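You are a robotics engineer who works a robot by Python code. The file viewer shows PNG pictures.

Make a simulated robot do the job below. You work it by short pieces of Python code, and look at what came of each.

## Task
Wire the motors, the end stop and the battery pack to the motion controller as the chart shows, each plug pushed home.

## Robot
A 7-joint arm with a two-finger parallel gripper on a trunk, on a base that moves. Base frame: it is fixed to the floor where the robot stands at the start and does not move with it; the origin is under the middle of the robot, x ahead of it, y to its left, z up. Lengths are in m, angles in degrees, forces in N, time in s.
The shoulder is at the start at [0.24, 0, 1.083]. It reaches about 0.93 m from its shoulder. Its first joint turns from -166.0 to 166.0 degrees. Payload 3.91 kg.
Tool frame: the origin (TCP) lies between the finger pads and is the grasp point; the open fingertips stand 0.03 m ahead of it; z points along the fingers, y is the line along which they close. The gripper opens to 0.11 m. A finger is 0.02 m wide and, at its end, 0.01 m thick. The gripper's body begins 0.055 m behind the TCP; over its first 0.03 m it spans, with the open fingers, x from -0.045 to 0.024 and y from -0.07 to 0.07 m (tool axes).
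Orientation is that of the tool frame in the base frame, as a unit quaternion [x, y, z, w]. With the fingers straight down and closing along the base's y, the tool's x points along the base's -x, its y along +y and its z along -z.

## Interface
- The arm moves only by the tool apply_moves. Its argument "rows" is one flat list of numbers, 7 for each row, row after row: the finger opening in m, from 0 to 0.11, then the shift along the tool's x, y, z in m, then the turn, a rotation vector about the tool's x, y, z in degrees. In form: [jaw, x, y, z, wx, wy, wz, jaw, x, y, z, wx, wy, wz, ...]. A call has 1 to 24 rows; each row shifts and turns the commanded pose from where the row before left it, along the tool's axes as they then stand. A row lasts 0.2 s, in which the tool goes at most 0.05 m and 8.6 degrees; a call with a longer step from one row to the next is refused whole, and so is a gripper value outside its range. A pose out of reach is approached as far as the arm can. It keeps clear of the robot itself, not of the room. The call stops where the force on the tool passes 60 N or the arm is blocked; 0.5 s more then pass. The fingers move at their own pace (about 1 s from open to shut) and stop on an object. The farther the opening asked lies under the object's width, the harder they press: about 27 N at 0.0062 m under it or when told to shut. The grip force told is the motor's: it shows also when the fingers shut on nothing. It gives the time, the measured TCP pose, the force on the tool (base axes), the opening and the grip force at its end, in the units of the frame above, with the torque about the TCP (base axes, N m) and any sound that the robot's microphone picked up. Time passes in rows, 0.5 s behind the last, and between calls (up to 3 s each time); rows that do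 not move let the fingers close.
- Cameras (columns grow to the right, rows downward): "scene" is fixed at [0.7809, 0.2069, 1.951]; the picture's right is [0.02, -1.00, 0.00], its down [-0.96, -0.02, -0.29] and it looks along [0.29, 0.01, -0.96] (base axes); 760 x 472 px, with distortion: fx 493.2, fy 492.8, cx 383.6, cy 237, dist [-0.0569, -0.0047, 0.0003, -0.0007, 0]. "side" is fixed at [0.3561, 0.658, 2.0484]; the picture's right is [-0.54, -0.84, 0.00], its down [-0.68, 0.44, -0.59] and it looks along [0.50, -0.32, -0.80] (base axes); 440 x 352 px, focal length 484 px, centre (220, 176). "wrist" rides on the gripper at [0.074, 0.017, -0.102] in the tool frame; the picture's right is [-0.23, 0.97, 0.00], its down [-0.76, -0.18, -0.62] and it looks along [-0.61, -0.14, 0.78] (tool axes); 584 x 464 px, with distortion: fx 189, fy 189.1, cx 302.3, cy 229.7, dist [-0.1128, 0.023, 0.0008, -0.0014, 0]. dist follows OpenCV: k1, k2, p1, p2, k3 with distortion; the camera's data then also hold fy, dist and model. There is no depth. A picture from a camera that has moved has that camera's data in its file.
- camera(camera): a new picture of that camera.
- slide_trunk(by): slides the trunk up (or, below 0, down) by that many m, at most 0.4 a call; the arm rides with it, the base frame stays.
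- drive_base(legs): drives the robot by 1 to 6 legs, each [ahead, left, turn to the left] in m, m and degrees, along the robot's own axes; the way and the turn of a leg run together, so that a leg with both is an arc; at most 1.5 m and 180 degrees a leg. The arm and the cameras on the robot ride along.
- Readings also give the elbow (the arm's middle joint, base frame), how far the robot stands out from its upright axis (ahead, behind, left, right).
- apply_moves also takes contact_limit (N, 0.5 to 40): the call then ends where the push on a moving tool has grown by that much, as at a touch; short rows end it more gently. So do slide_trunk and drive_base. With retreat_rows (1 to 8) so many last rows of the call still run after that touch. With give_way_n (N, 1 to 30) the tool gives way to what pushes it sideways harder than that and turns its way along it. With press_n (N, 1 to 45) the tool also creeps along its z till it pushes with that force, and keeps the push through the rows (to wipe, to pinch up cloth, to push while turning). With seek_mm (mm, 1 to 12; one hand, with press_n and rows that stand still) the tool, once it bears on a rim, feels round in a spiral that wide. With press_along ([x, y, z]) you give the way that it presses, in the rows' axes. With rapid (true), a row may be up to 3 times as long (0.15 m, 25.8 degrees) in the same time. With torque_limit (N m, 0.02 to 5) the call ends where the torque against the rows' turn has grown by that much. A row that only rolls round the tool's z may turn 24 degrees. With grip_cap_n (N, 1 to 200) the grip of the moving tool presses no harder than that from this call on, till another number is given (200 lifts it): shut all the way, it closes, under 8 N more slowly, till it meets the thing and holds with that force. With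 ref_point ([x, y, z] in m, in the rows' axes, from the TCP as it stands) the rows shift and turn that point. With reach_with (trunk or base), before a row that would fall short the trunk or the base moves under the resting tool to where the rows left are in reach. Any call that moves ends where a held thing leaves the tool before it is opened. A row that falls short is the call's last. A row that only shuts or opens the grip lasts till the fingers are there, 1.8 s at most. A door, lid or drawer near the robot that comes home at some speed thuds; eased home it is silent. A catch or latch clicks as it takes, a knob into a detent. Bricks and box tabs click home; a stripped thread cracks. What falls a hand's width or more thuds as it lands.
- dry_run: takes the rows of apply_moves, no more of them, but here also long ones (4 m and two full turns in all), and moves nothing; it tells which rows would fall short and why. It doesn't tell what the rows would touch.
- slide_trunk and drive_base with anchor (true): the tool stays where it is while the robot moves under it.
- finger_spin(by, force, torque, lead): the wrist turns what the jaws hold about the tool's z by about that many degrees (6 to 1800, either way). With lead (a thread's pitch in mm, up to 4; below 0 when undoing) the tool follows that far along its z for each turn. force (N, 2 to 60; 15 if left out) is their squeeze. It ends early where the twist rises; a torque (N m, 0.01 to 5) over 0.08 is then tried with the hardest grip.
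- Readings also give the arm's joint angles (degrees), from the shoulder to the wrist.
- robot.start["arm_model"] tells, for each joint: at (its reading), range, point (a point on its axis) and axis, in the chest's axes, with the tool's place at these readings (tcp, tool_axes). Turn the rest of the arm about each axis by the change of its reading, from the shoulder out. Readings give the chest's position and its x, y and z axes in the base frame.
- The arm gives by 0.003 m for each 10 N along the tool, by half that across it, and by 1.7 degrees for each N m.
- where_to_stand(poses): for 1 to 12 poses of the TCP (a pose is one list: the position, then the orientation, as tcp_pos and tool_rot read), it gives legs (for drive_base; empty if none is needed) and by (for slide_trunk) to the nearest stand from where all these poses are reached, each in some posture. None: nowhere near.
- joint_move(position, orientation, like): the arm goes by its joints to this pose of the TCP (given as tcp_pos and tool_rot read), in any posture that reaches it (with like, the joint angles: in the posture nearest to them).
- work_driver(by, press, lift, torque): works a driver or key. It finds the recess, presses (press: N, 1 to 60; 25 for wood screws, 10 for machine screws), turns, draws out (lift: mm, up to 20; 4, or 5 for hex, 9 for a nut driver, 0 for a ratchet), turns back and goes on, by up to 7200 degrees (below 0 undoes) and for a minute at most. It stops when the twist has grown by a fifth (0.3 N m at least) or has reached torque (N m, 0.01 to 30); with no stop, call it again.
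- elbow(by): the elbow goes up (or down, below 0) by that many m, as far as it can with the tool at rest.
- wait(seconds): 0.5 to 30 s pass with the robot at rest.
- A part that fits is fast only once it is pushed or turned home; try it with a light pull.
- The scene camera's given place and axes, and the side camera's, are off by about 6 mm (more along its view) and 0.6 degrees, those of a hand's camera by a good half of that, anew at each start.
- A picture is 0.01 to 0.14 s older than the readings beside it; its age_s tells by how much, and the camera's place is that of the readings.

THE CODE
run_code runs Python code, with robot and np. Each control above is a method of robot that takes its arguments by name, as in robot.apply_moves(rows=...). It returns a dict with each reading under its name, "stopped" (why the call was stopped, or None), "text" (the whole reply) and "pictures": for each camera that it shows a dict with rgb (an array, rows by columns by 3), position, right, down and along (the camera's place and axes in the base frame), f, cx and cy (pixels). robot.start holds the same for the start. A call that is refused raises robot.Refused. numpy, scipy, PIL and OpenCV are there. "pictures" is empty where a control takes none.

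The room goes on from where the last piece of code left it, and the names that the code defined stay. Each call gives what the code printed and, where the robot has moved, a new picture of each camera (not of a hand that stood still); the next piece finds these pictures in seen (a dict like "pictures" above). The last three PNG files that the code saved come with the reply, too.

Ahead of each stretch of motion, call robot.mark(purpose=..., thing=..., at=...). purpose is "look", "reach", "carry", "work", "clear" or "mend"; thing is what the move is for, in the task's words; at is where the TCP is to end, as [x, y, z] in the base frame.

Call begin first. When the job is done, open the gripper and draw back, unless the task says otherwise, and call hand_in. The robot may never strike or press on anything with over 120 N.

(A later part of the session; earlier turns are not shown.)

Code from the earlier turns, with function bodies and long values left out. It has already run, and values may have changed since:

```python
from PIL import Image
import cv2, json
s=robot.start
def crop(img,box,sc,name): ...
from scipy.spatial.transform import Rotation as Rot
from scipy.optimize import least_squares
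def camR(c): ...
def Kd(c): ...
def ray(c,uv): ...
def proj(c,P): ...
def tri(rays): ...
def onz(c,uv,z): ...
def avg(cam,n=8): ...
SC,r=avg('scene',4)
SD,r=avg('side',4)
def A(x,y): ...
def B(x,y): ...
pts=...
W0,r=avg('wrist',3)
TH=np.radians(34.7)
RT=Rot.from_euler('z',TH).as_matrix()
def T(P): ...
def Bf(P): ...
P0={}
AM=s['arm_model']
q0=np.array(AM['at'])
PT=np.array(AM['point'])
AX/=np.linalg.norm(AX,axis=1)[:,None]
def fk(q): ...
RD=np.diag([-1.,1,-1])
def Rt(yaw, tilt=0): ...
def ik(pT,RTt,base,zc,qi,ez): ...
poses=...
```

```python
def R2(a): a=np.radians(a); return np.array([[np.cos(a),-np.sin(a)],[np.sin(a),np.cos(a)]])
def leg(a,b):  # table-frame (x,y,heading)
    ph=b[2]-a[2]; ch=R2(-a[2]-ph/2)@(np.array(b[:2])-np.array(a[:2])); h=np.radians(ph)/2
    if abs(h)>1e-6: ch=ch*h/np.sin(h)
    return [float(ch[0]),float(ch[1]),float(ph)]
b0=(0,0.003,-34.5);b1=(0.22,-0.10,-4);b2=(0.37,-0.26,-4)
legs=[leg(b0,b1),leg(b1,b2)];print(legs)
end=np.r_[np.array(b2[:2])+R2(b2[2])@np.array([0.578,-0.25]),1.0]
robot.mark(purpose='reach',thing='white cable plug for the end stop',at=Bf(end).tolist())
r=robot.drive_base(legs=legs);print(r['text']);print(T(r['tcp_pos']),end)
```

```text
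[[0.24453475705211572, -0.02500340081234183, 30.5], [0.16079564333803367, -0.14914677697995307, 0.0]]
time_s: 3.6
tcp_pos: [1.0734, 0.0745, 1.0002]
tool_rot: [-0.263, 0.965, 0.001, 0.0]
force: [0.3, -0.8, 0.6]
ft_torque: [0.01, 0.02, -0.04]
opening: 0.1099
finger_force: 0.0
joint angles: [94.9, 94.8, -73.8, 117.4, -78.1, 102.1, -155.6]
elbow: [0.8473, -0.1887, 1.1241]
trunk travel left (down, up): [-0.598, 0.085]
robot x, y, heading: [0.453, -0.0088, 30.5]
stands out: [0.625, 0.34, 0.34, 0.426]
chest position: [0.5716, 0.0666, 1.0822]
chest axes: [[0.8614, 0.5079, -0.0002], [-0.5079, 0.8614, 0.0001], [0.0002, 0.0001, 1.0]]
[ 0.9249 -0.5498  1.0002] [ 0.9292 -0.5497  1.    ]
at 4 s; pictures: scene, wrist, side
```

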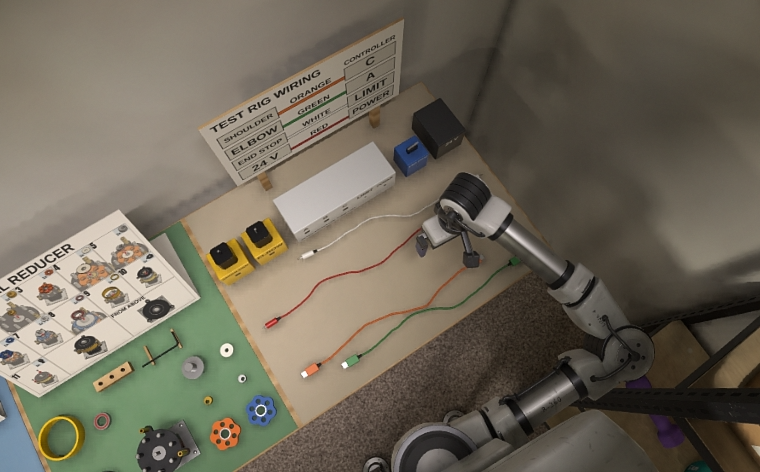

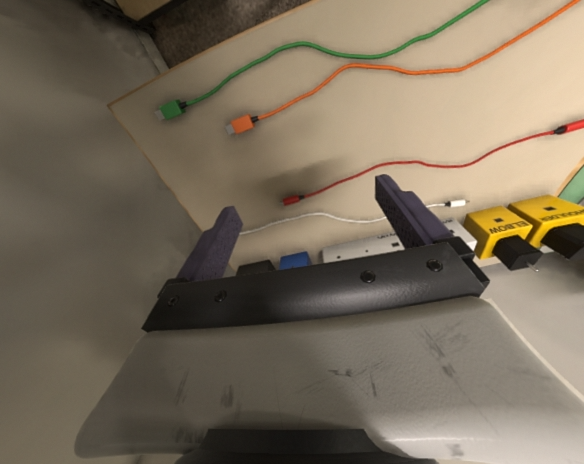

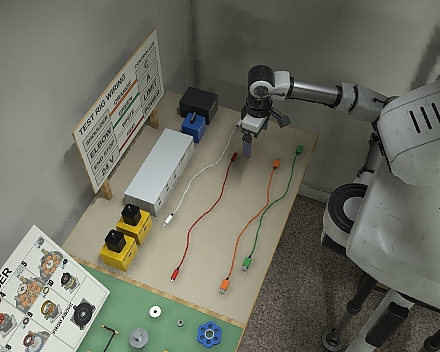

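```python
V=[]
last=r
def pose(r=None):
    r=r or last
    return T(r['tcp_pos']),RT.T@Rot.from_quat(r['tool_rot']).as_matrix()
def toT(c):
    c=dict(c)
    for k in ('position','right','down','along'): c[k]=T(c[k])
    return c
def snap(n=4):
    c,_=avg('wrist',n); c=toT(c); c['p'],c['R']=pose(); c['open']=last['opening']; V.append(c); print('view',len(V)-1,c['p']); return c
SCt,SDt=toT(SC),toT(SD)
snap()
pT=np.array([1.04,-0.67,0.96]);Rg=Rt(-40)
bb=np.r_[T([0.453,-0.0088,0])[:2],30.5-34.7]
q,e,el=ik(pT,Rg,bb,1.0822,np.array([60,90,-74,80,102,-90,64]),10);print(q,e,el)
robot.mark(purpose='reach',thing='white cable plug for the end stop',at=Bf(pT).tolist())
try:
    last=robot.joint_move(position=Bf(pT).tolist(),orientation=Rot.from_matrix(RT@Rg).as_quat().tolist(),like=q.tolist());print(last['text'])
except robot.Refused as ex: print('refused',ex)
crop(V[0]['rgb'],(60,0,584,300),3,'a.png')
```

```text
view 0 [ 0.9249 -0.5498  1.0002]
[ 79.7716 102.7093 -92.0421  83.1544 102.8477 -89.5244  38.8912] 4.954219085826827e-14 [ 0.6807 -0.6287  1.1601]
time_s: 8.7
tcp_pos: [1.2374, 0.0413, 0.9595]
tool_rot: [0.048, 0.999, -0.002, 0.001]
force: [-0.2, -0.8, 0.4]
ft_torque: [0.01, 0.01, -0.01]
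opening: 0.1099
finger_force: 0.0
joint angles: [79.7, 99.5, -88.6, 82.7, 99.1, -92.5, 39.4]
elbow: [0.9191, -0.1307, 1.143]
trunk travel left (down, up): [-0.598, 0.085]
robot x, y, heading: [0.4535, -0.0089, 30.5]
stands out: [0.752, 0.34, 0.34, 0.424]
chest position: [0.572, 0.0664, 1.0827]
chest axes: [[0.8614, 0.5079, -0.0001], [-0.5079, 0.8614, 0.0001], [0.0001, 0.0, 1.0]]
at 9 s; pictures: scene, wrist, side, a.png
```

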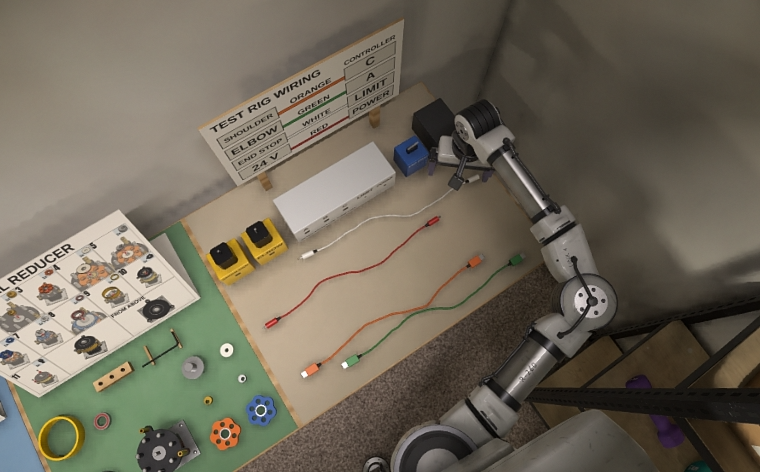

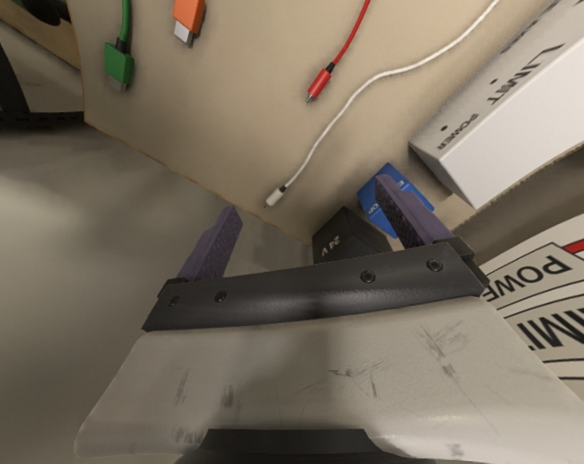

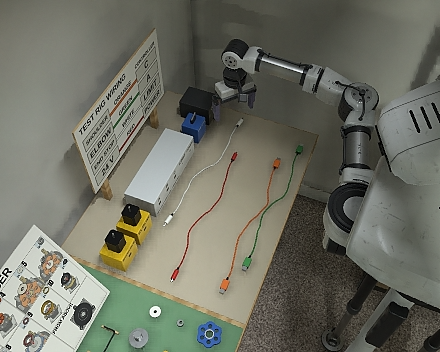

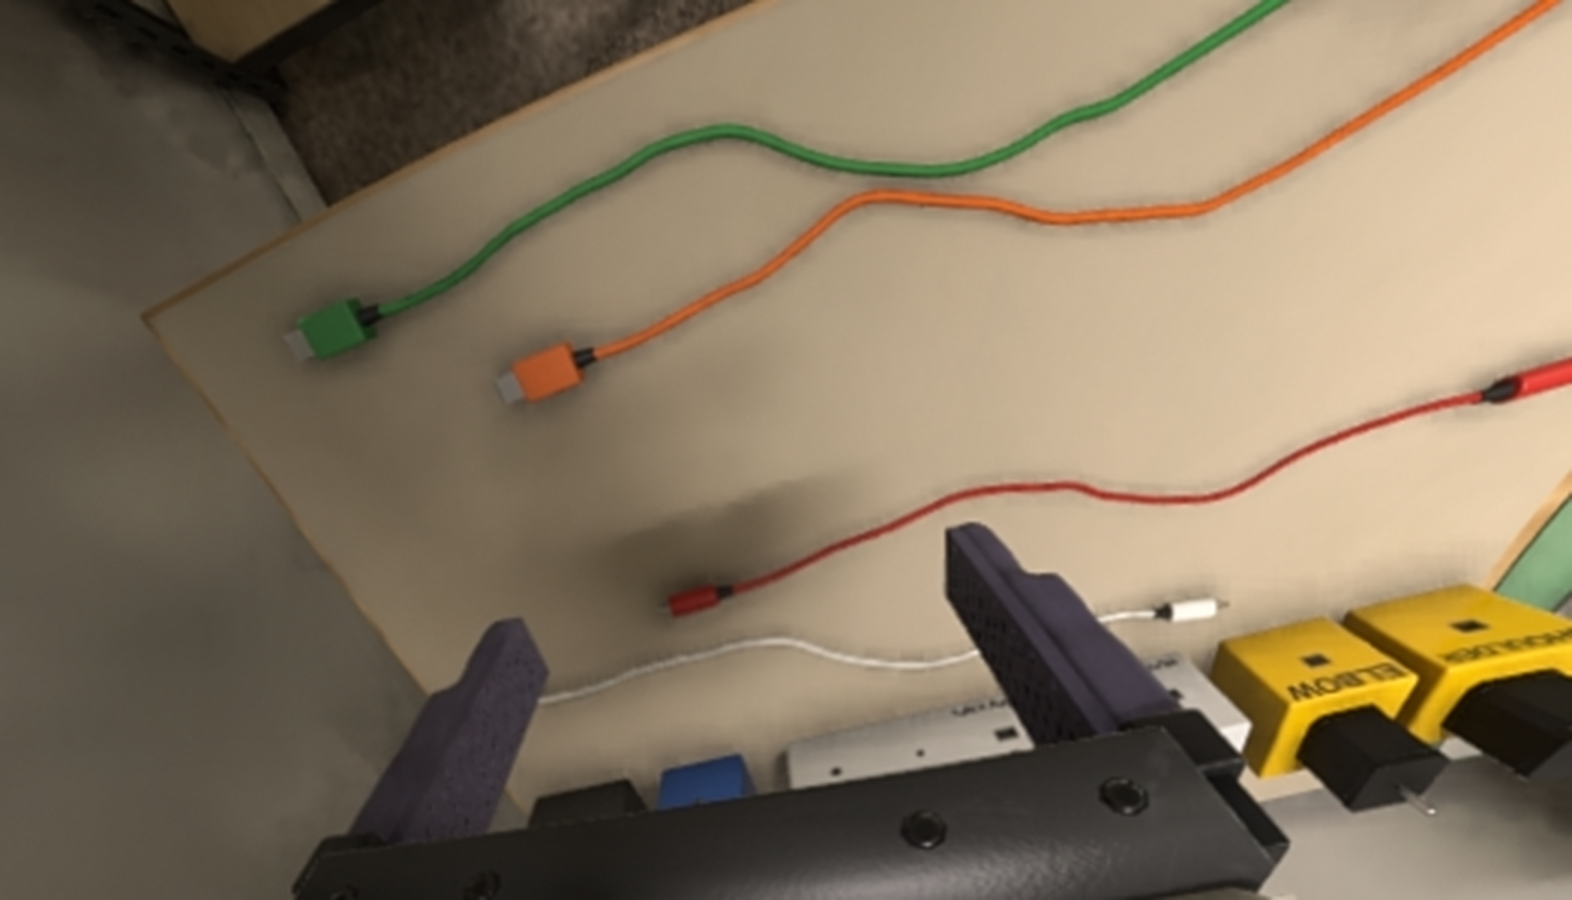

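```python
snap(6)
def gam(im,g=0.7): return (255*(im/255.)**g).astype(np.uint8)
crop(gam(V[1]['rgb'],.8),(60,0,584,300),3,'a.png')
crop(gam(V[1]['rgb'],.6),(240,110,470,290),7,'b.png')
for c in V:
    print(c['R'].T@(c['position']-c['p']), (c['R'].T@camR(c)).T.ravel())
```

```text
view 1 [ 1.0408 -0.6705  0.9595]
[ 0.0732  0.0187 -0.102 ] [-0.2267  0.9739 -0.     -0.7622 -0.1775 -0.6225 -0.6064 -0.1411  0.7826]
[ 0.0746  0.0163 -0.1032] [-0.227   0.9738 -0.0036 -0.7614 -0.1797 -0.6229 -0.6073 -0.1387  0.7822]
at 9 s; pictures: a.png, b.png
```

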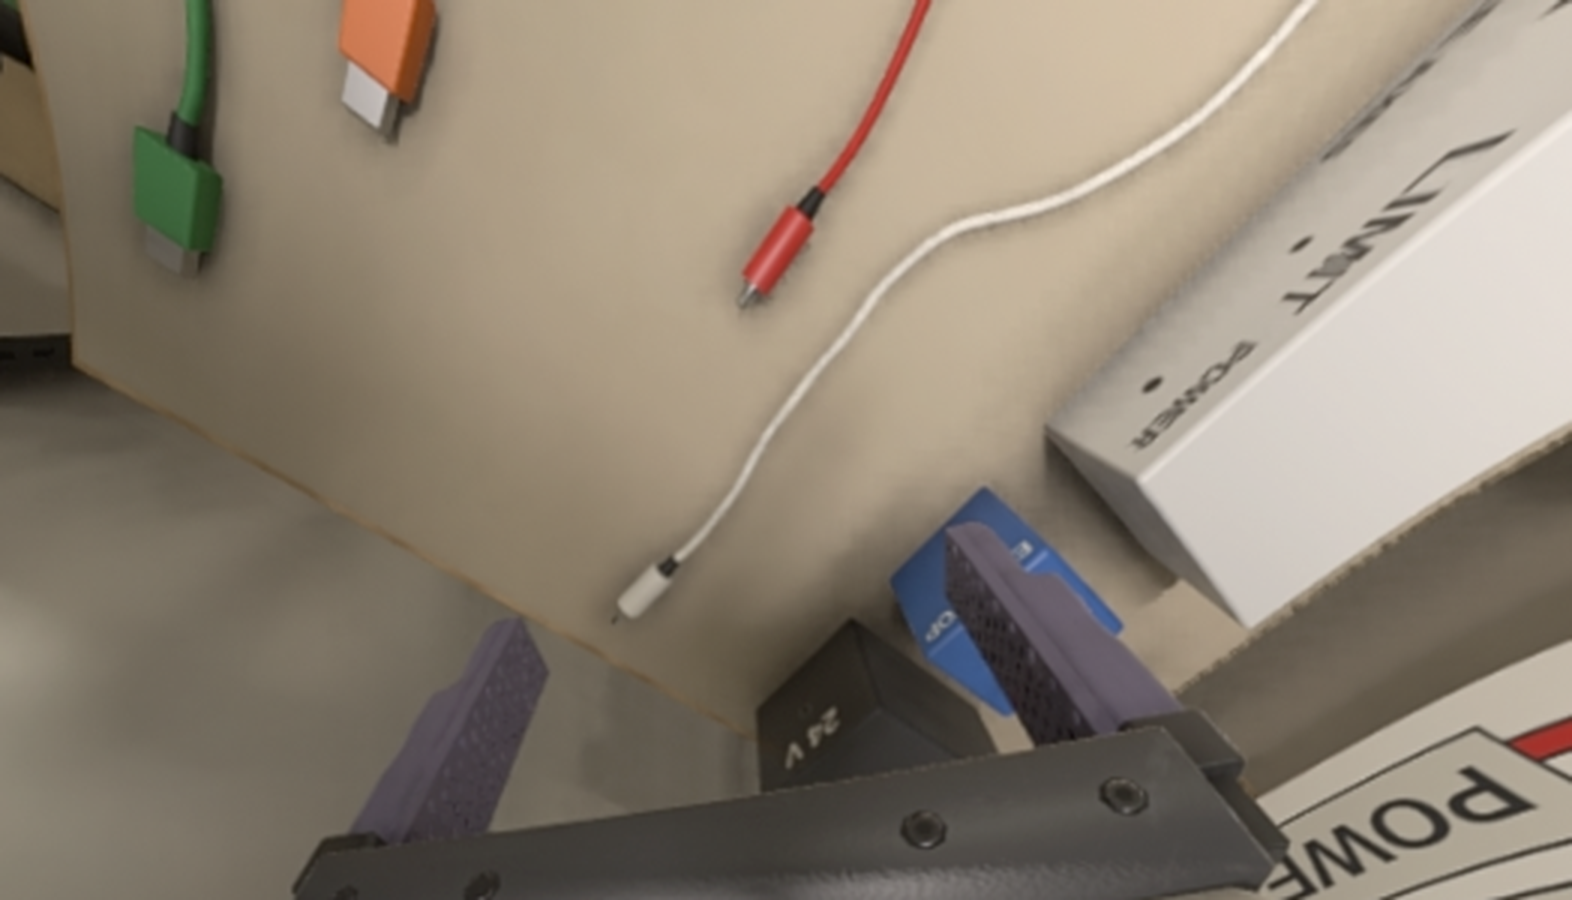

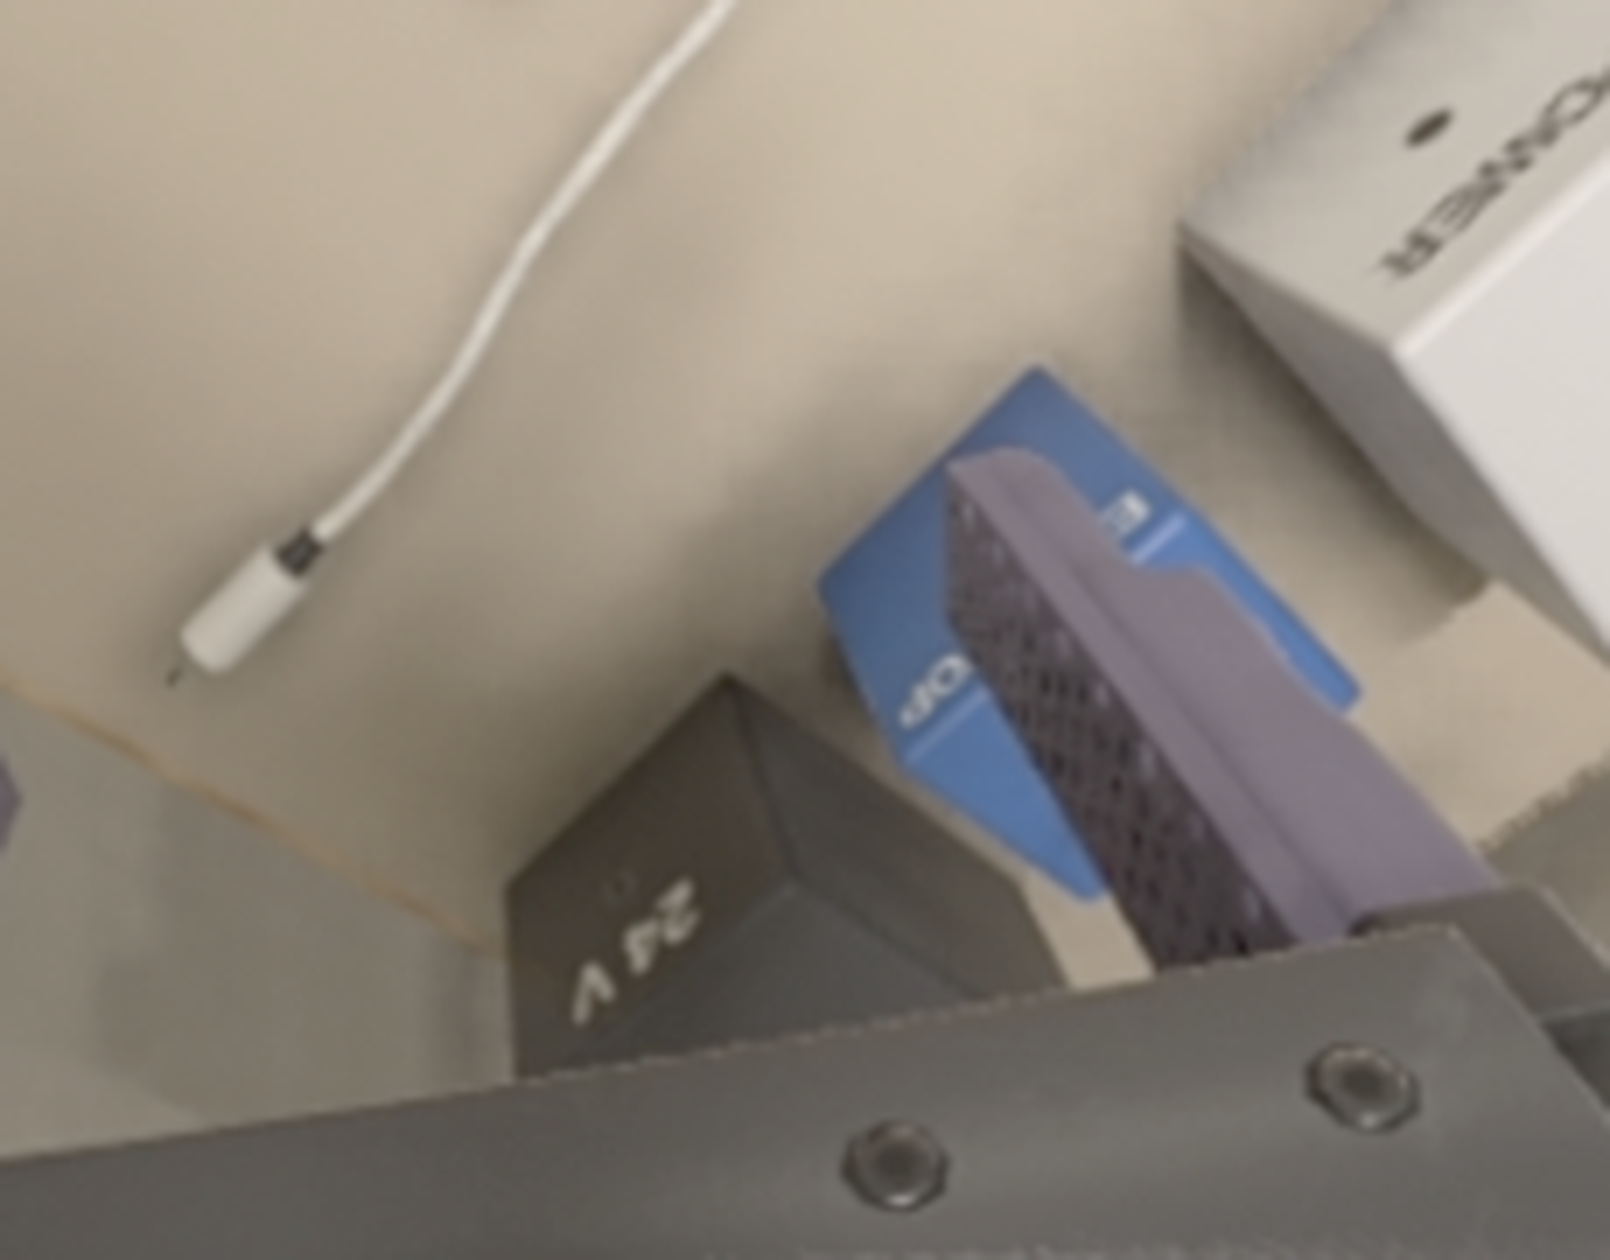

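```python
CN=np.array([0.0737,0.0172,-0.1024]); RN=Rot.from_matrix(np.array([[-0.2267,0.9740,0],[-0.7620,-0.1774,-0.6228],[-0.6066,-0.1412,0.7824]]).T).as_matrix()
def blob(img,uv,rad=4,dark=True):
    g=img.astype(float).mean(2); g=(g/255)**1.0
    u,v=uv
    for it in range(4):
        ui,vi=int(round(u)),int(round(v)); R_=rad+2
        yy,xx=np.mgrid[vi-R_:vi+R_+1,ui-R_:ui+R_+1]; w=g[yy,xx]; d=np.hypot(xx-u,yy-v)
        bg=np.median(w[(d>rad)&(d<=R_)]); m=np.clip((bg-w) if dark else (w-bg),0,None)*(d<=rad); m=np.clip(m-0.15*m.max(),0,None)
        u,v=(m*xx).sum()/m.sum(),(m*yy).sum()/m.sum()
    return np.array([u,v])
def cblob(img,uv,rad):  # centroid of a coloured body
    im=img.astype(float); ch=im/(im.sum(2,keepdims=True)+1e-6); u,v=uv; ui,vi=int(round(u)),int(round(v))
    yy,xx=np.mgrid[max(vi-rad,0):vi+rad+1,ui-rad:min(ui+rad+1,img.shape[1])]; w=ch[yy,xx]
    bg=np.median(np.r_[w[0],w[-1],w[:,0],w[:,-1]],0); fg=ch[vi,ui]; a=np.clip(((w-bg)@(fg-bg))/((fg-bg)@(fg-bg)),0,1)
    from scipy import ndimage as ni
    lab,_=ni.label(a>0.5); m=ni.binary_dilation(lab==lab[vi-yy[0,0],ui-xx[0,0]]); a=np.clip((a-.15)/.6,0,1)*m
    return np.array([(a*xx).sum()/a.sum(),(a*yy).sum()/a.sum()])
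def C3(x,y): return np.array([60+x/3-.5,y/3-.5])
def C7(x,y): return np.array([240+x/7-.5,110+y/7-.5])
OBS=[] # (view, name, uv, sigma)
def ob(v,n,uv,sg=0.5): OBS.append((v,n,np.array(uv,float),sg))
i0,i1=V[0]['rgb'],V[1]['rgb']
for n,uv,rad in [('POW',(836,771),3),('LIM',(920,753),3),('C',(1005,733),5),('elb',(1316,660),6),('sho',(1466,626),7)]: ob(0,n,blob(i0,C3(*uv),rad),.3)
for n,uv,rad in [('POW',(1152,385),5),('LIM',(1302,245),5)]: ob(1,n,blob(i1,C3(*uv),rad),.3)
ob(0,'table FR',C3(141,317));ob(1,'table FR',C3(73,366))
ob(0,'red R',C3(693,601));ob(1,'red R',C3(778,250),.7);ob(0,'green R',C3(333,329));ob(1,'green R',C3(176,190),1);ob(0,'orange R',C3(547,372));ob(0,'white L',C3(1192,610));ob(1,'white R',C7(242,612))
ob(1,'ctl FR top',C7(1394,352));ob(1,'ctl BR top',C3(1247,627));ob(1,'bat FL top',C7(797,878));ob(1,'ctl FR bot',C7(1178,226));ob(0,'ctl FR bot',C3(787,747),.8)
ob(1,'end FL bot',C7(1038,364));ob(1,'end FR bot',C7(816,582));ob(1,'bat FL bot',C7(727,672));ob(1,'bat FR bot',C7(505,887))
ob(0,'end FL bot',C3(741,755));ob(0,'end FR bot',C3(663,770));ob(0,'bat FL bot',C3(627,779));ob(0,'bat FR bot',C3(537,799))
for k,(a,b) in pts.items():
    ob('sc',k,A(*a),.5);ob('sd',k,B(*b),.6)
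ob('sc','POW',blob(SC['rgb'],A(819,741),1),.5);ob('sc','end FL bot',A(906,709));ob('sc','bat FL bot',A(1023,636));ob('sc','ctl FR bot',A(858,741),.8)
# finger corners, tool frame
FOB=[((0.01,0.055,0.03),C7(946,464)),((-0.01,0.055,0.03),C7(946,622)),((0.01,-0.055,0.03),C3(521,618)),((-0.01,-0.055,0.03),C3(549,672))]
CH=[np.array([0.5716,0.0666,1.0822]),np.array([0.572,0.0664,1.0827])]
for c in V:
    c['Rn']=Rot.from_matrix(camR(c)).as_matrix()@RN.T; c['pn']=(c['p']+c['position']-c['Rn']@CN)/2
def mk(c,pos,R):
    d={k:c[k] for k in ('f','cx','cy','fy','dist','rgb') if k in c}; d['position']=pos; d['right'],d['down'],d['along']=R.T; return d
X=np.zeros(18)
def toolcam(x=None):
    x=X if x is None else x
    return mk(V[0],CN+x[:3],RN@Rot.from_rotvec(x[3:6]).as_matrix())
def cam(v,x=None,dp=0):
    x=X if x is None else x
    if v in('sc','sd'):
        c,o=(SCt,6) if v=='sc' else (SDt,12)
        return mk(c,c['position']+x[o:o+3],Rot.from_matrix(camR(c)).as_matrix()@Rot.from_rotvec(x[o+3:o+6]).as_matrix())
    c=V[v]; return mk(c,c['pn']+dp+c['Rn']@(CN+x[:3]),c['Rn']@RN@Rot.from_rotvec(x[3:6]).as_matrix())
def BA(fs=0.7,show=True):
    global X,PP
    names=sorted({n for _,n,_,_ in OBS if sum(o[1]==n for o in OBS)>1}); obs=[o for o in OBS if o[1] in names]
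    vs=sorted({o[0] for o in obs},key=str); wv=[v for v in vs if not isinstance(v,str)]
    P=np.array([tri([ray(cam(v),uv) for v,m,uv,_ in obs if m==n])[0] for n in names])
    sg=np.r_[[.003]*3,[.006]*3,[.008]*3,[.01]*3,[.008]*3,[.01]*3]; nv=3*len(wv)
    G={v:([names.index(o[1]) for o in obs if o[0]==v],np.array([o[2] for o in obs if o[0]==v]),np.array([o[3] for o in obs if o[0]==v])) for v in vs}
    def f(z,det=False):
        x=z[:18];dp=z[18:18+nv].reshape(-1,3);P=z[18+nv:].reshape(-1,3);res=[x/sg,dp.ravel()/.0004];D={}
        for v in vs:
            idx,uv,s_=G[v]; e=proj(cam(v,x,dp[wv.index(v)] if v in wv else 0),P[idx])-uv; res.append((e/s_[:,None]).ravel()); D[v]={names[i]:np.round(k,1).tolist() for i,k in zip(idx,e) if np.abs(k).max()>.8}
        e=proj(toolcam(x),np.array([a for a,_ in FOB]))-np.array([b for _,b in FOB]); res.append(e.ravel()/fs); D['f']=np.round(e,1).tolist()
        return D if det else np.concatenate(res)
    o=least_squares(f,np.r_[X,np.zeros(nv),P.ravel()],x_scale=.001,loss='soft_l1',f_scale=2); X=o.x[:18]; PP=dict(zip(names,o.x[18+nv:].reshape(-1,3)))
    sd=np.sqrt(np.diag(np.linalg.inv(o.jac.T@o.jac)))
    print('mount',X[:6],'+-',sd[:6]);print(X[6:]);print(f(o.x,True))
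    if show:
        for i,n in enumerate(names):
            if show is True or n in show: print(n,PP[n],sd[18+nv+3*i:21+nv+3*i])
print(proj(toolcam(),np.array([a for a,_ in FOB]))-np.array([b for _,b in FOB]))
BA()
```

```text
[[-3.4803 -0.7062]
 [-3.0271 -0.2063]
 [ 0.9097 -1.5511]
 [ 1.3949 -0.4651]]
mount [-0.0013 -0.0012  0.0042 -0.0006  0.0008 -0.0001] +- [0.0006 0.0007 0.0007 0.0031 0.0038 0.0034]
[-0.002   0.0002 -0.0024 -0.0059  0.0091 -0.007   0.0016  0.0031  0.0044 -0.0039 -0.0006  0.0006]
{0: {}, 1: {'table FR': [0.4, -0.8], 'green R': [-1.0, 0.9]}, 'sc': {'ctl FR bot': [0.3, -1.1]}, 'sd': {}, 'f': [[-0.3, -0.6], [-0.1, 0.6], [-0.1, -0.7], [0.7, 0.8]]}
A [ 1.1392 -0.3222  0.8401] [0.0026 0.0019 0.0052]
B [ 1.1381 -0.375   0.8439] [0.0025 0.002  0.0054]
C [ 1.1402 -0.4282  0.8379] [0.0019 0.0012 0.002 ]
LIM [ 1.1403 -0.4846  0.8379] [0.0015 0.0012 0.0018]
POW [ 1.1403 -0.541   0.8379] [0.0014 0.001  0.0018]
bat FL bot [ 1.1429 -0.699   0.7985] [0.0025 0.0017 0.0039]
bat FL top [ 1.1431 -0.6982  0.8723] [0.0025 0.0017 0.0035]
bat FR bot [ 1.141  -0.7781  0.8008] [0.0039 0.0038 0.0055]
bat FR top [ 1.1425 -0.7801  0.8721] [0.0031 0.0044 0.0074]
chart TL [ 1.2996 -0.2443  1.1665] [0.0038 0.0023 0.0045]
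chart TR [ 1.3009 -0.6853  1.1651] [0.0045 0.0043 0.0059]
ctl BL top [ 1.2394 -0.2932  0.8687] [0.0031 0.002  0.0052]
ctl BR top [ 1.2397 -0.5716  0.8719] [0.0021 0.0011 0.0019]
ctl FL bot [ 1.1415 -0.2947  0.8012] [0.0027 0.002  0.0054]
ctl FL top [ 1.1403 -0.295   0.8694] [0.0026 0.0019 0.005 ]
ctl FR bot [ 1.1409 -0.5722  0.8021] [0.0024 0.0011 0.0037]
ctl FR top [ 1.1417 -0.5722  0.8726] [0.0017 0.0009 0.0021]
elb [ 1.1389 -0.2267  0.8394] [0.002  0.0018 0.0021]
end FL bot [ 1.1408 -0.6071  0.8017] [0.002 0.001 0.003]
end FR bot [ 1.1439 -0.6703  0.7958] [0.0032 0.0016 0.0046]
green L [ 0.8335 -0.2533  0.8092] [0.0018 0.002  0.0053]
green R [ 0.8165 -0.7071  0.8061] [0.0009 0.0011 0.0021]
orange L [ 0.8665 -0.1668  0.8101] [0.002  0.0022 0.005 ]
orange R [ 0.8684 -0.6208  0.807 ] [0.0009 0.0022 0.006 ]
red L [ 1.006  -0.1418  0.8091] [0.0024 0.0022 0.005 ]
red R [ 1.007  -0.5962  0.8056] [0.001  0.0008 0.0022]
sho [ 1.1384 -0.1367  0.8403] [0.0022 0.0021 0.0023]
table FR [ 0.7761 -0.8031  0.7958] [0.0011 0.0013 0.0022]
white L [ 1.101  -0.2952  0.8077] [0.0019 0.0017 0.0023]
white R [ 1.0445 -0.7482  0.8045] [0.0018 0.0039 0.0071]
at 9 s; pictures: none, as the robot has not moved
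```

```python
from scipy.spatial.transform import Slerp
from scipy.interpolate import PchipInterpolator
cp=pT.copy(); cR=Rg.copy(); cj=0.11; cyaw=-40.
def rows_for(seq,p=None,R=None):
    p=cp.copy() if p is None else p;R=cR.copy() if R is None else R;rows=[]
    for pn,Rn,j in seq:
        rows+= [float(j),*map(float,R.T@(pn-p)),*map(float,Rot.from_matrix(R.T@Rn).as_rotvec(degrees=True))];p,R=pn,Rn
    return rows
def plan(wps,v=0.04,w=8.2,n=None):
    # wps: (x,y,z,yaw,jaw); smooth path through them
    W=np.array([[*cp,cyaw,cj]]+[list(a) for a in wps],float)
    d=np.maximum(np.maximum(np.linalg.norm(np.diff(W[:,:3],axis=0),axis=1)/v,np.abs(np.diff(W[:,3]))/w),1e-3); t=np.r_[0,np.cumsum(d)]
    F=PchipInterpolator(t,W); tt=np.linspace(0,t[-1],600); S=F(tt)
    ds=np.maximum(np.maximum(np.linalg.norm(np.diff(S[:,:3],axis=0),axis=1)/v,np.abs(np.diff(S[:,3]))/w),1e-9); L=np.r_[0,np.cumsum(ds)]
    n=n or int(np.ceil(L[-1]+1.0)); st=np.ones(n)
    if n>2: st[0]=st[-1]=.5
    u=np.cumsum(st)/st.sum()*L[-1]
    return F(np.interp(u,L,tt))
def brief(r):
    p,R=pose(r); e=Rot.from_matrix(R@cR.T).as_rotvec(degrees=True)
    print('t',r['time_s'],'p',p,'p-cmd mm',np.round((p-cp)*1e3,1),'rot',np.round(e,1),'F',np.round(T(r['force']),1),'Tq',np.round(T(r['ft_torque']),2),'open',r['opening'],'ff',r['finger_force'],'stop',r['stopped'])
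    known=('time_s','tcp_pos','tool_rot','force:','ft_torque','opening','finger_force','trunk travel','robot x','stands out','chest','elbow','joint')
    for l in r['text'].split('\n'):
        if not l.startswith(known): print('   >',l)
def arm(): print('q',last['joint angles'],'elbow',T(last['elbow']),'chest',last['chest position'])
def run(S,**kw):
    global cp,cR,cj,cyaw,last
    seq=[(np.array(a[:3]),Rt(a[3]),a[4]) for a in S]; rows=rows_for(seq)
    last=robot.apply_moves(rows=rows,**kw); cp,cR,cj=seq[-1]; cp=cp.copy(); cyaw=S[-1][3]; brief(last); return last
def go(wps,v=0.04,w=8.2,n=None,**kw): return run(plan(wps,v,w,n),**kw)
def dry(wps,**kw):
    S=plan(wps,**kw); t=robot.dry_run(rows=rows_for([(np.array(a[:3]),Rt(a[3]),a[4]) for a in S]))['text']; print(len(S),t); return t
def snap(n=6):
    c,_=avg('wrist',n); c=toT(c); c['p'],c['R']=pose(); c['open']=last['opening']; c['cp']=cp.copy(); c['q']=last['joint angles']; c['chest']=last['chest position']
    c['Rn']=Rot.from_matrix(camR(c)).as_matrix()@RN.T; pc=c['position']-c['Rn']@CN; c['pn']=(c['p']+pc)/2
    V.append(c); print('view',len(V)-1,'read',c['p'],'cam',pc,'cmd',cp,'fk',fkT(last),'rot',np.round(Rot.from_matrix(c['Rn']@cR.T).as_rotvec(degrees=True),2)); return c
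def fkT(r):
    return T(np.array(r['chest position'])+np.array(r['chest axes']).T@fk(np.array(r['joint angles']))[0])
def rect(c,O,e1,e2,h1,h2,name=None,ppm=8000,g=0.8,grid=0.01,marks=(),norm=False):
    # picture of the plane through O; e1 right, e2 up
    a=np.arange(-h1,h1,1/ppm);b=np.arange(h2,-h2,-1/ppm);aa,bb=np.meshgrid(a,b)
    P=np.array(O)+aa.reshape(-1,1)*np.array(e1)+bb.reshape(-1,1)*np.array(e2)
    q=(P-c['position'])@camR(c);x=q[:,0]/q[:,2];y=q[:,1]/q[:,2];K,d=Kd(c);r2=x*x+y*y;k=1+d[0]*r2+d[1]*r2*r2
    u=K[0,0]*(x*k+2*d[2]*x*y+d[3]*(r2+2*x*x))+K[0,2];v=K[1,1]*(y*k+d[2]*(r2+2*y*y)+2*d[3]*x*y)+K[1,2]
    im=cv2.remap(gam(c['rgb'],g),u.reshape(aa.shape).astype(np.float32),v.reshape(aa.shape).astype(np.float32),cv2.INTER_CUBIC)
    if norm: lo,hi=np.percentile(im,norm); im=np.clip((im.astype(float)-lo)/(hi-lo)*255,0,255).astype(np.uint8)
    if grid:
        for ga in np.arange(-int(h1/grid),int(h1/grid)+1)*grid:
            for gb in np.arange(-int(h2/grid),int(h2/grid)+1)*grid:
                z=abs(ga)+abs(gb)<1e-9
                cv2.drawMarker(im,(int(round((ga+h1)*ppm)),int(round((h2-gb)*ppm))),(255,0,255) if z else (0,255,255),cv2.MARKER_CROSS,15 if z else 7,1)
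    if name: Image.fromarray(im).save(name)
    return im
def top(c,O,h=0.04,**kw): return rect(c,O,(0,-1,0),(1,0,0),h,h,**kw)
def face(c,O,h=0.04,**kw): return rect(c,O,(0,-1,0),(0,0,1),h,h,**kw)
def row(ims,name): Image.fromarray(np.hstack(ims)).save(name)
O=np.array([1.0445,-0.748,0.806])
row([top(cam(1),O),top(cam('sc'),O)],'a.png')
wp=[(1.0445,-0.745,0.875,-90,0.04)]
t=dry(wp)
if 'short' not in t or 'no row' in t or 'none' in t:
    robot.mark(purpose='reach',thing='white cable plug for the end stop',at=Bf([1.0445,-0.745,0.832]).tolist())
    go(wp);arm();snap()
    top(cam(2),O,name='b.png',ppm=12000)
```

```text
8 every row is in reach
t 10.8 p [ 1.044  -0.7454  0.877 ] p-cmd mm [-0.5 -0.4  2. ] rot [0.3 0.  0. ] F [ 0.7 -0.2 -0.2] Tq [-0.03 -0.01 -0.05] open 0.0402 ff 0.1 stop None
q [76.2, 93.7, -95.7, 67.3, 95.9, -86.2, 76.3] elbow [ 0.7067 -0.6284  1.0973] chest [0.5732, 0.0649, 1.0821]
view 2 read [ 1.044  -0.7454  0.877 ] cam [ 1.0458 -0.7447  0.8768] cmd [ 1.0445 -0.745   0.875 ] fk [ 1.0442 -0.7455  0.8763] rot [ 0.2  -0.05  0.22]
at 11 s; pictures: scene, wrist, side, a.png, b.png
```

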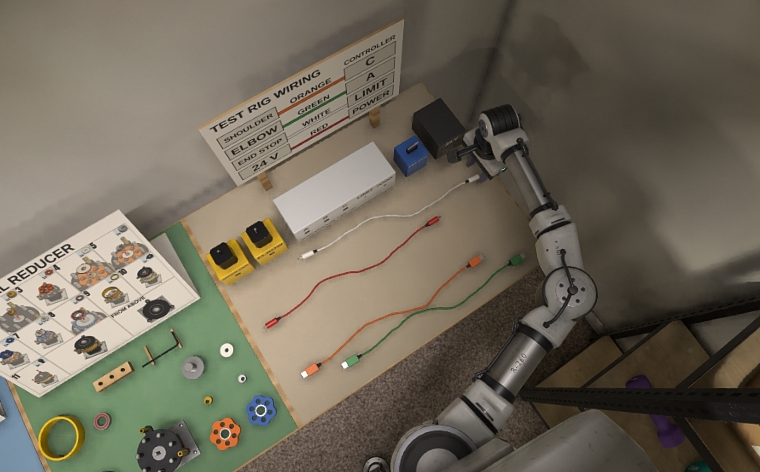

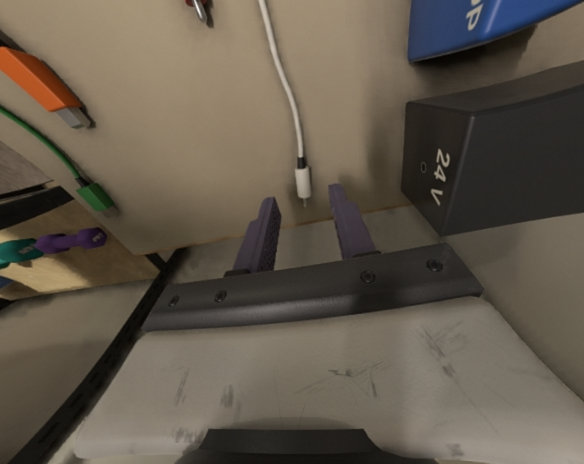

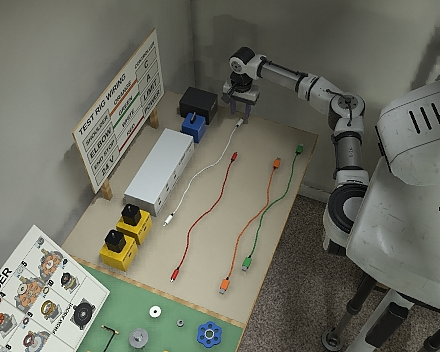

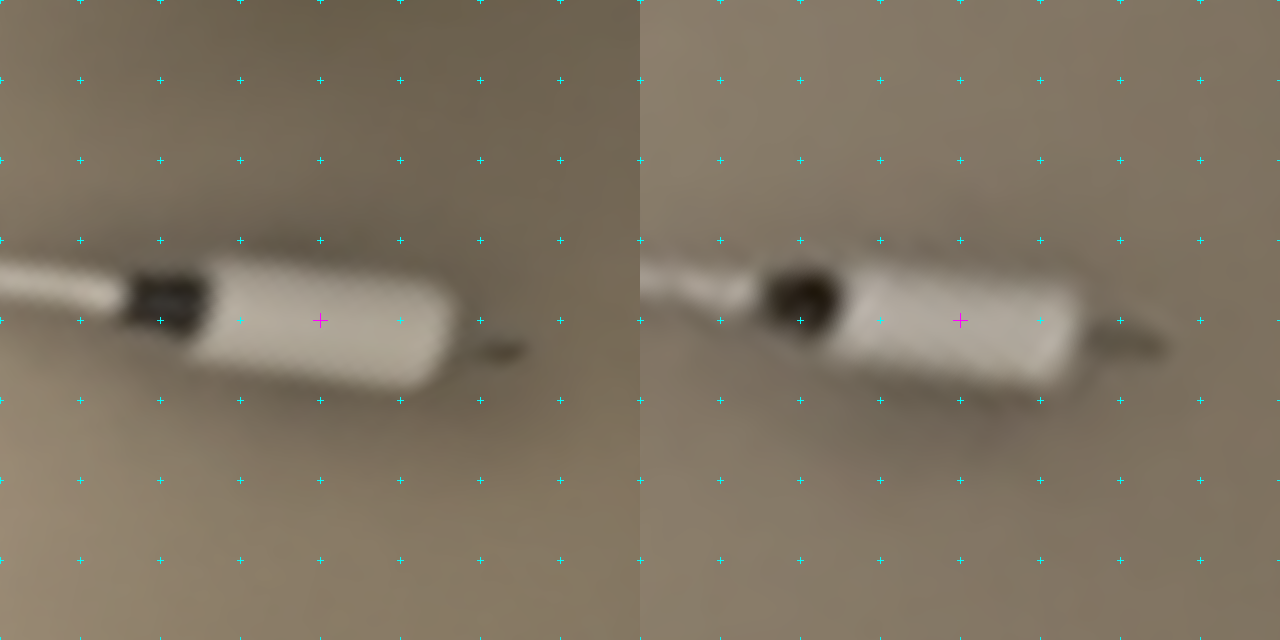

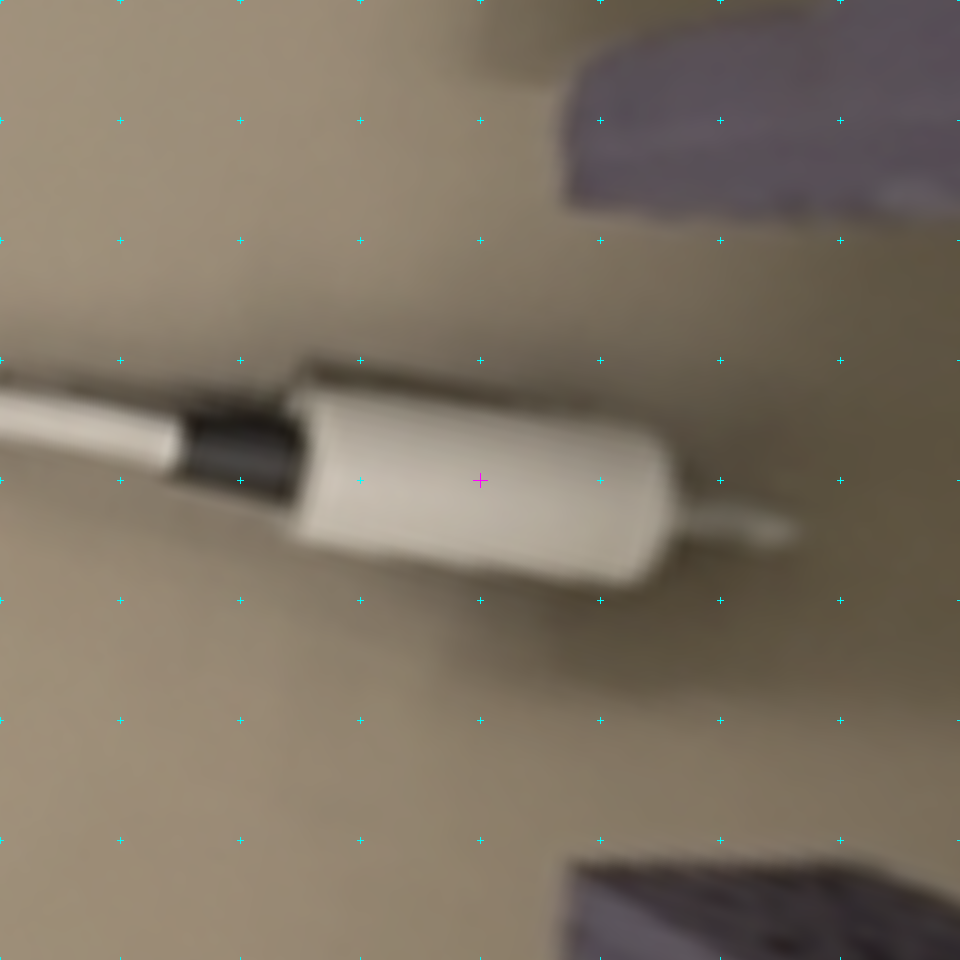

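```python
crop(gam(V[2]['rgb'],.6),(240,30,470,250),7,'a.png')
row([face(cam(1),(1.141,-0.738,0.838),.05,g=.6,norm=(0.1,80),ppm=6000),face(cam(2),(1.141,-0.738,0.838),.05,g=.6,norm=(0.1,80),ppm=6000)],'b.png')
```

```text
at 11 s; pictures: a.png, b.png
```

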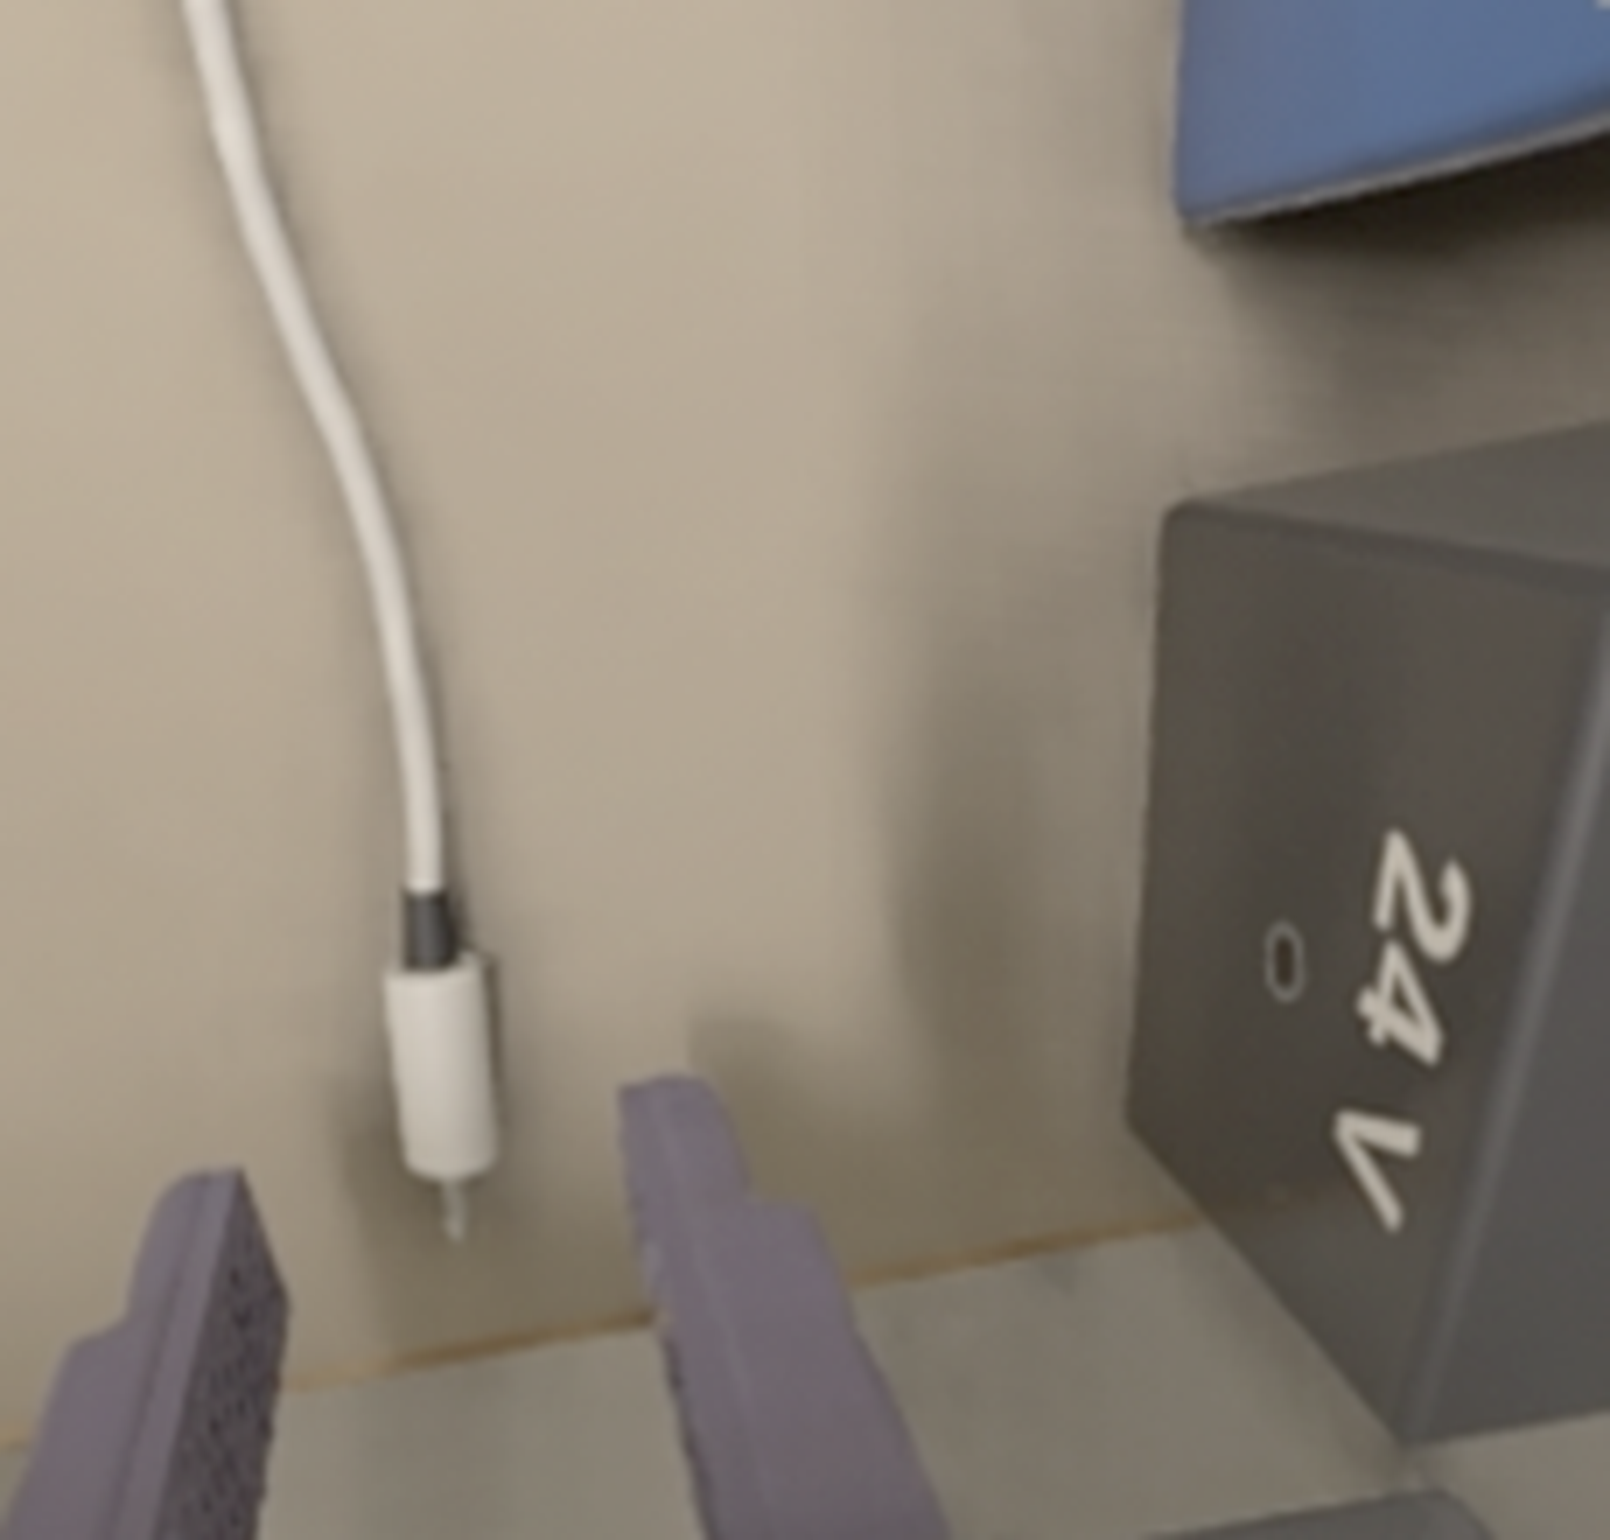

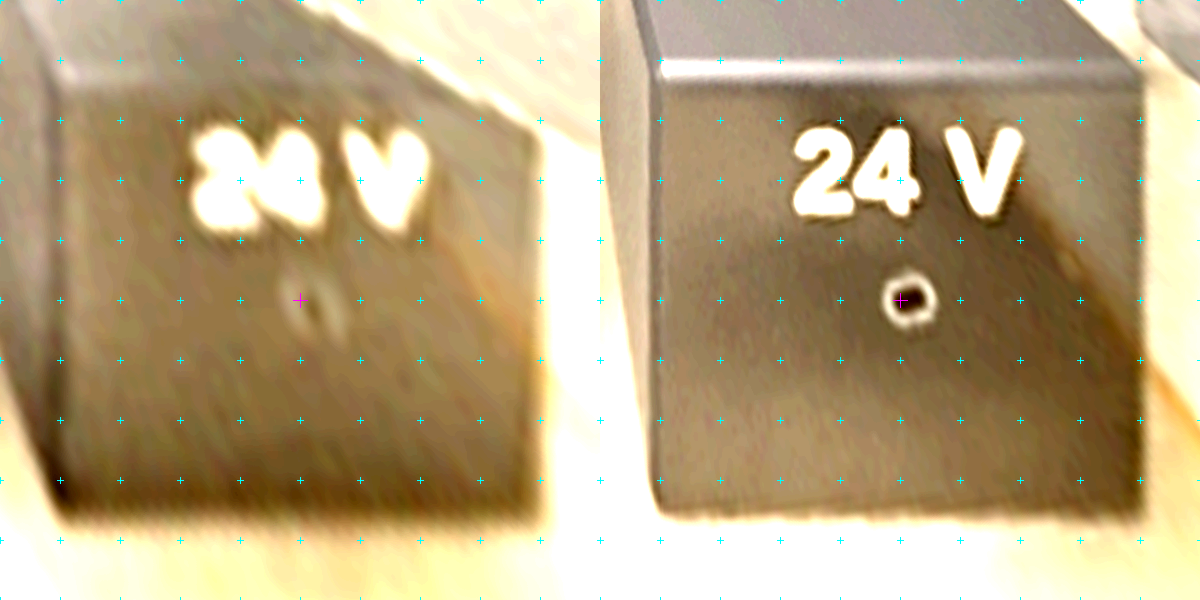

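```python
def D7(x,y): return np.array([240+x/7-.5,30+y/7-.5])
ob(2,'bat',D7(1285,962),.3);ob(1,'bat',C7(620,885),.4)
ob(2,'bat FL bot',D7(1162,503));ob(2,'bat FR bot',D7(1124,1117));ob(2,'end FR bot',D7(1176,231));ob(2,'bat FR top',D7(1406,1449))
ob(2,'wR junc',D7(424,890),.4);ob(1,'wR junc',C7(314,536),.4);ob('sc','wR junc',A(1141,729),.5)
ob(2,'wR tip',D7(457,1241),.4);ob(1,'wR tip',C7(167,686),.4);ob('sc','wR tip',A(1210,698),.5)
FOB+=[((0.01,0.02,0.03),D7(617,1086)),((0.01,-0.02,0.03),D7(240,1168)),((-0.01,-0.02,0.03),D7(289,1302))]
BA(show=['bat','wR junc','wR tip','bat FL bot','bat FR bot','end FR bot','POW','LIM','red R'])
top(cam(2),O,name='b.png',ppm=12000);
```

```text
mount [-0.0016 -0.001   0.0046 -0.0008  0.0001 -0.0009] +- [0.0006 0.0005 0.0006 0.0026 0.0029 0.0033]
[-0.0012  0.0009 -0.0031 -0.006   0.0102 -0.0072  0.0012  0.0034  0.0033 -0.0031 -0.0007  0.0007]
{0: {}, 1: {'green R': [-1.1, 1.0]}, 2: {}, 'sc': {'ctl FR bot': [0.3, -1.1]}, 'sd': {'bat FL top': [-0.2, 0.8]}, 'f': [[-0.3, -0.6], [-0.1, 0.6], [-0.5, -0.7], [0.4, 0.8], [-1.1, -0.1], [0.6, -0.9], [1.2, 1.1]]}
LIM [ 1.1405 -0.4846  0.8374] [0.0013 0.001  0.0017]
POW [ 1.1403 -0.5411  0.8377] [0.0013 0.0008 0.0017]
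bat [ 1.148  -0.7454  0.8258] [0.0054 0.0045 0.0089]
bat FL bot [ 1.1404 -0.6969  0.8026] [0.0015 0.0009 0.0028]
bat FR bot [ 1.1406 -0.7774  0.8015] [0.0022 0.0026 0.004 ]
end FR bot [ 1.1442 -0.6706  0.7951] [0.0014 0.0007 0.0025]
red R [ 1.0071 -0.5964  0.8055] [0.0009 0.0007 0.0021]
wR junc [ 1.0472 -0.723   0.8061] [0.0005 0.001  0.0025]
wR tip [ 1.0404 -0.7729  0.808 ] [0.0005 0.0016 0.0026]
at 11 s; pictures: b.png
```

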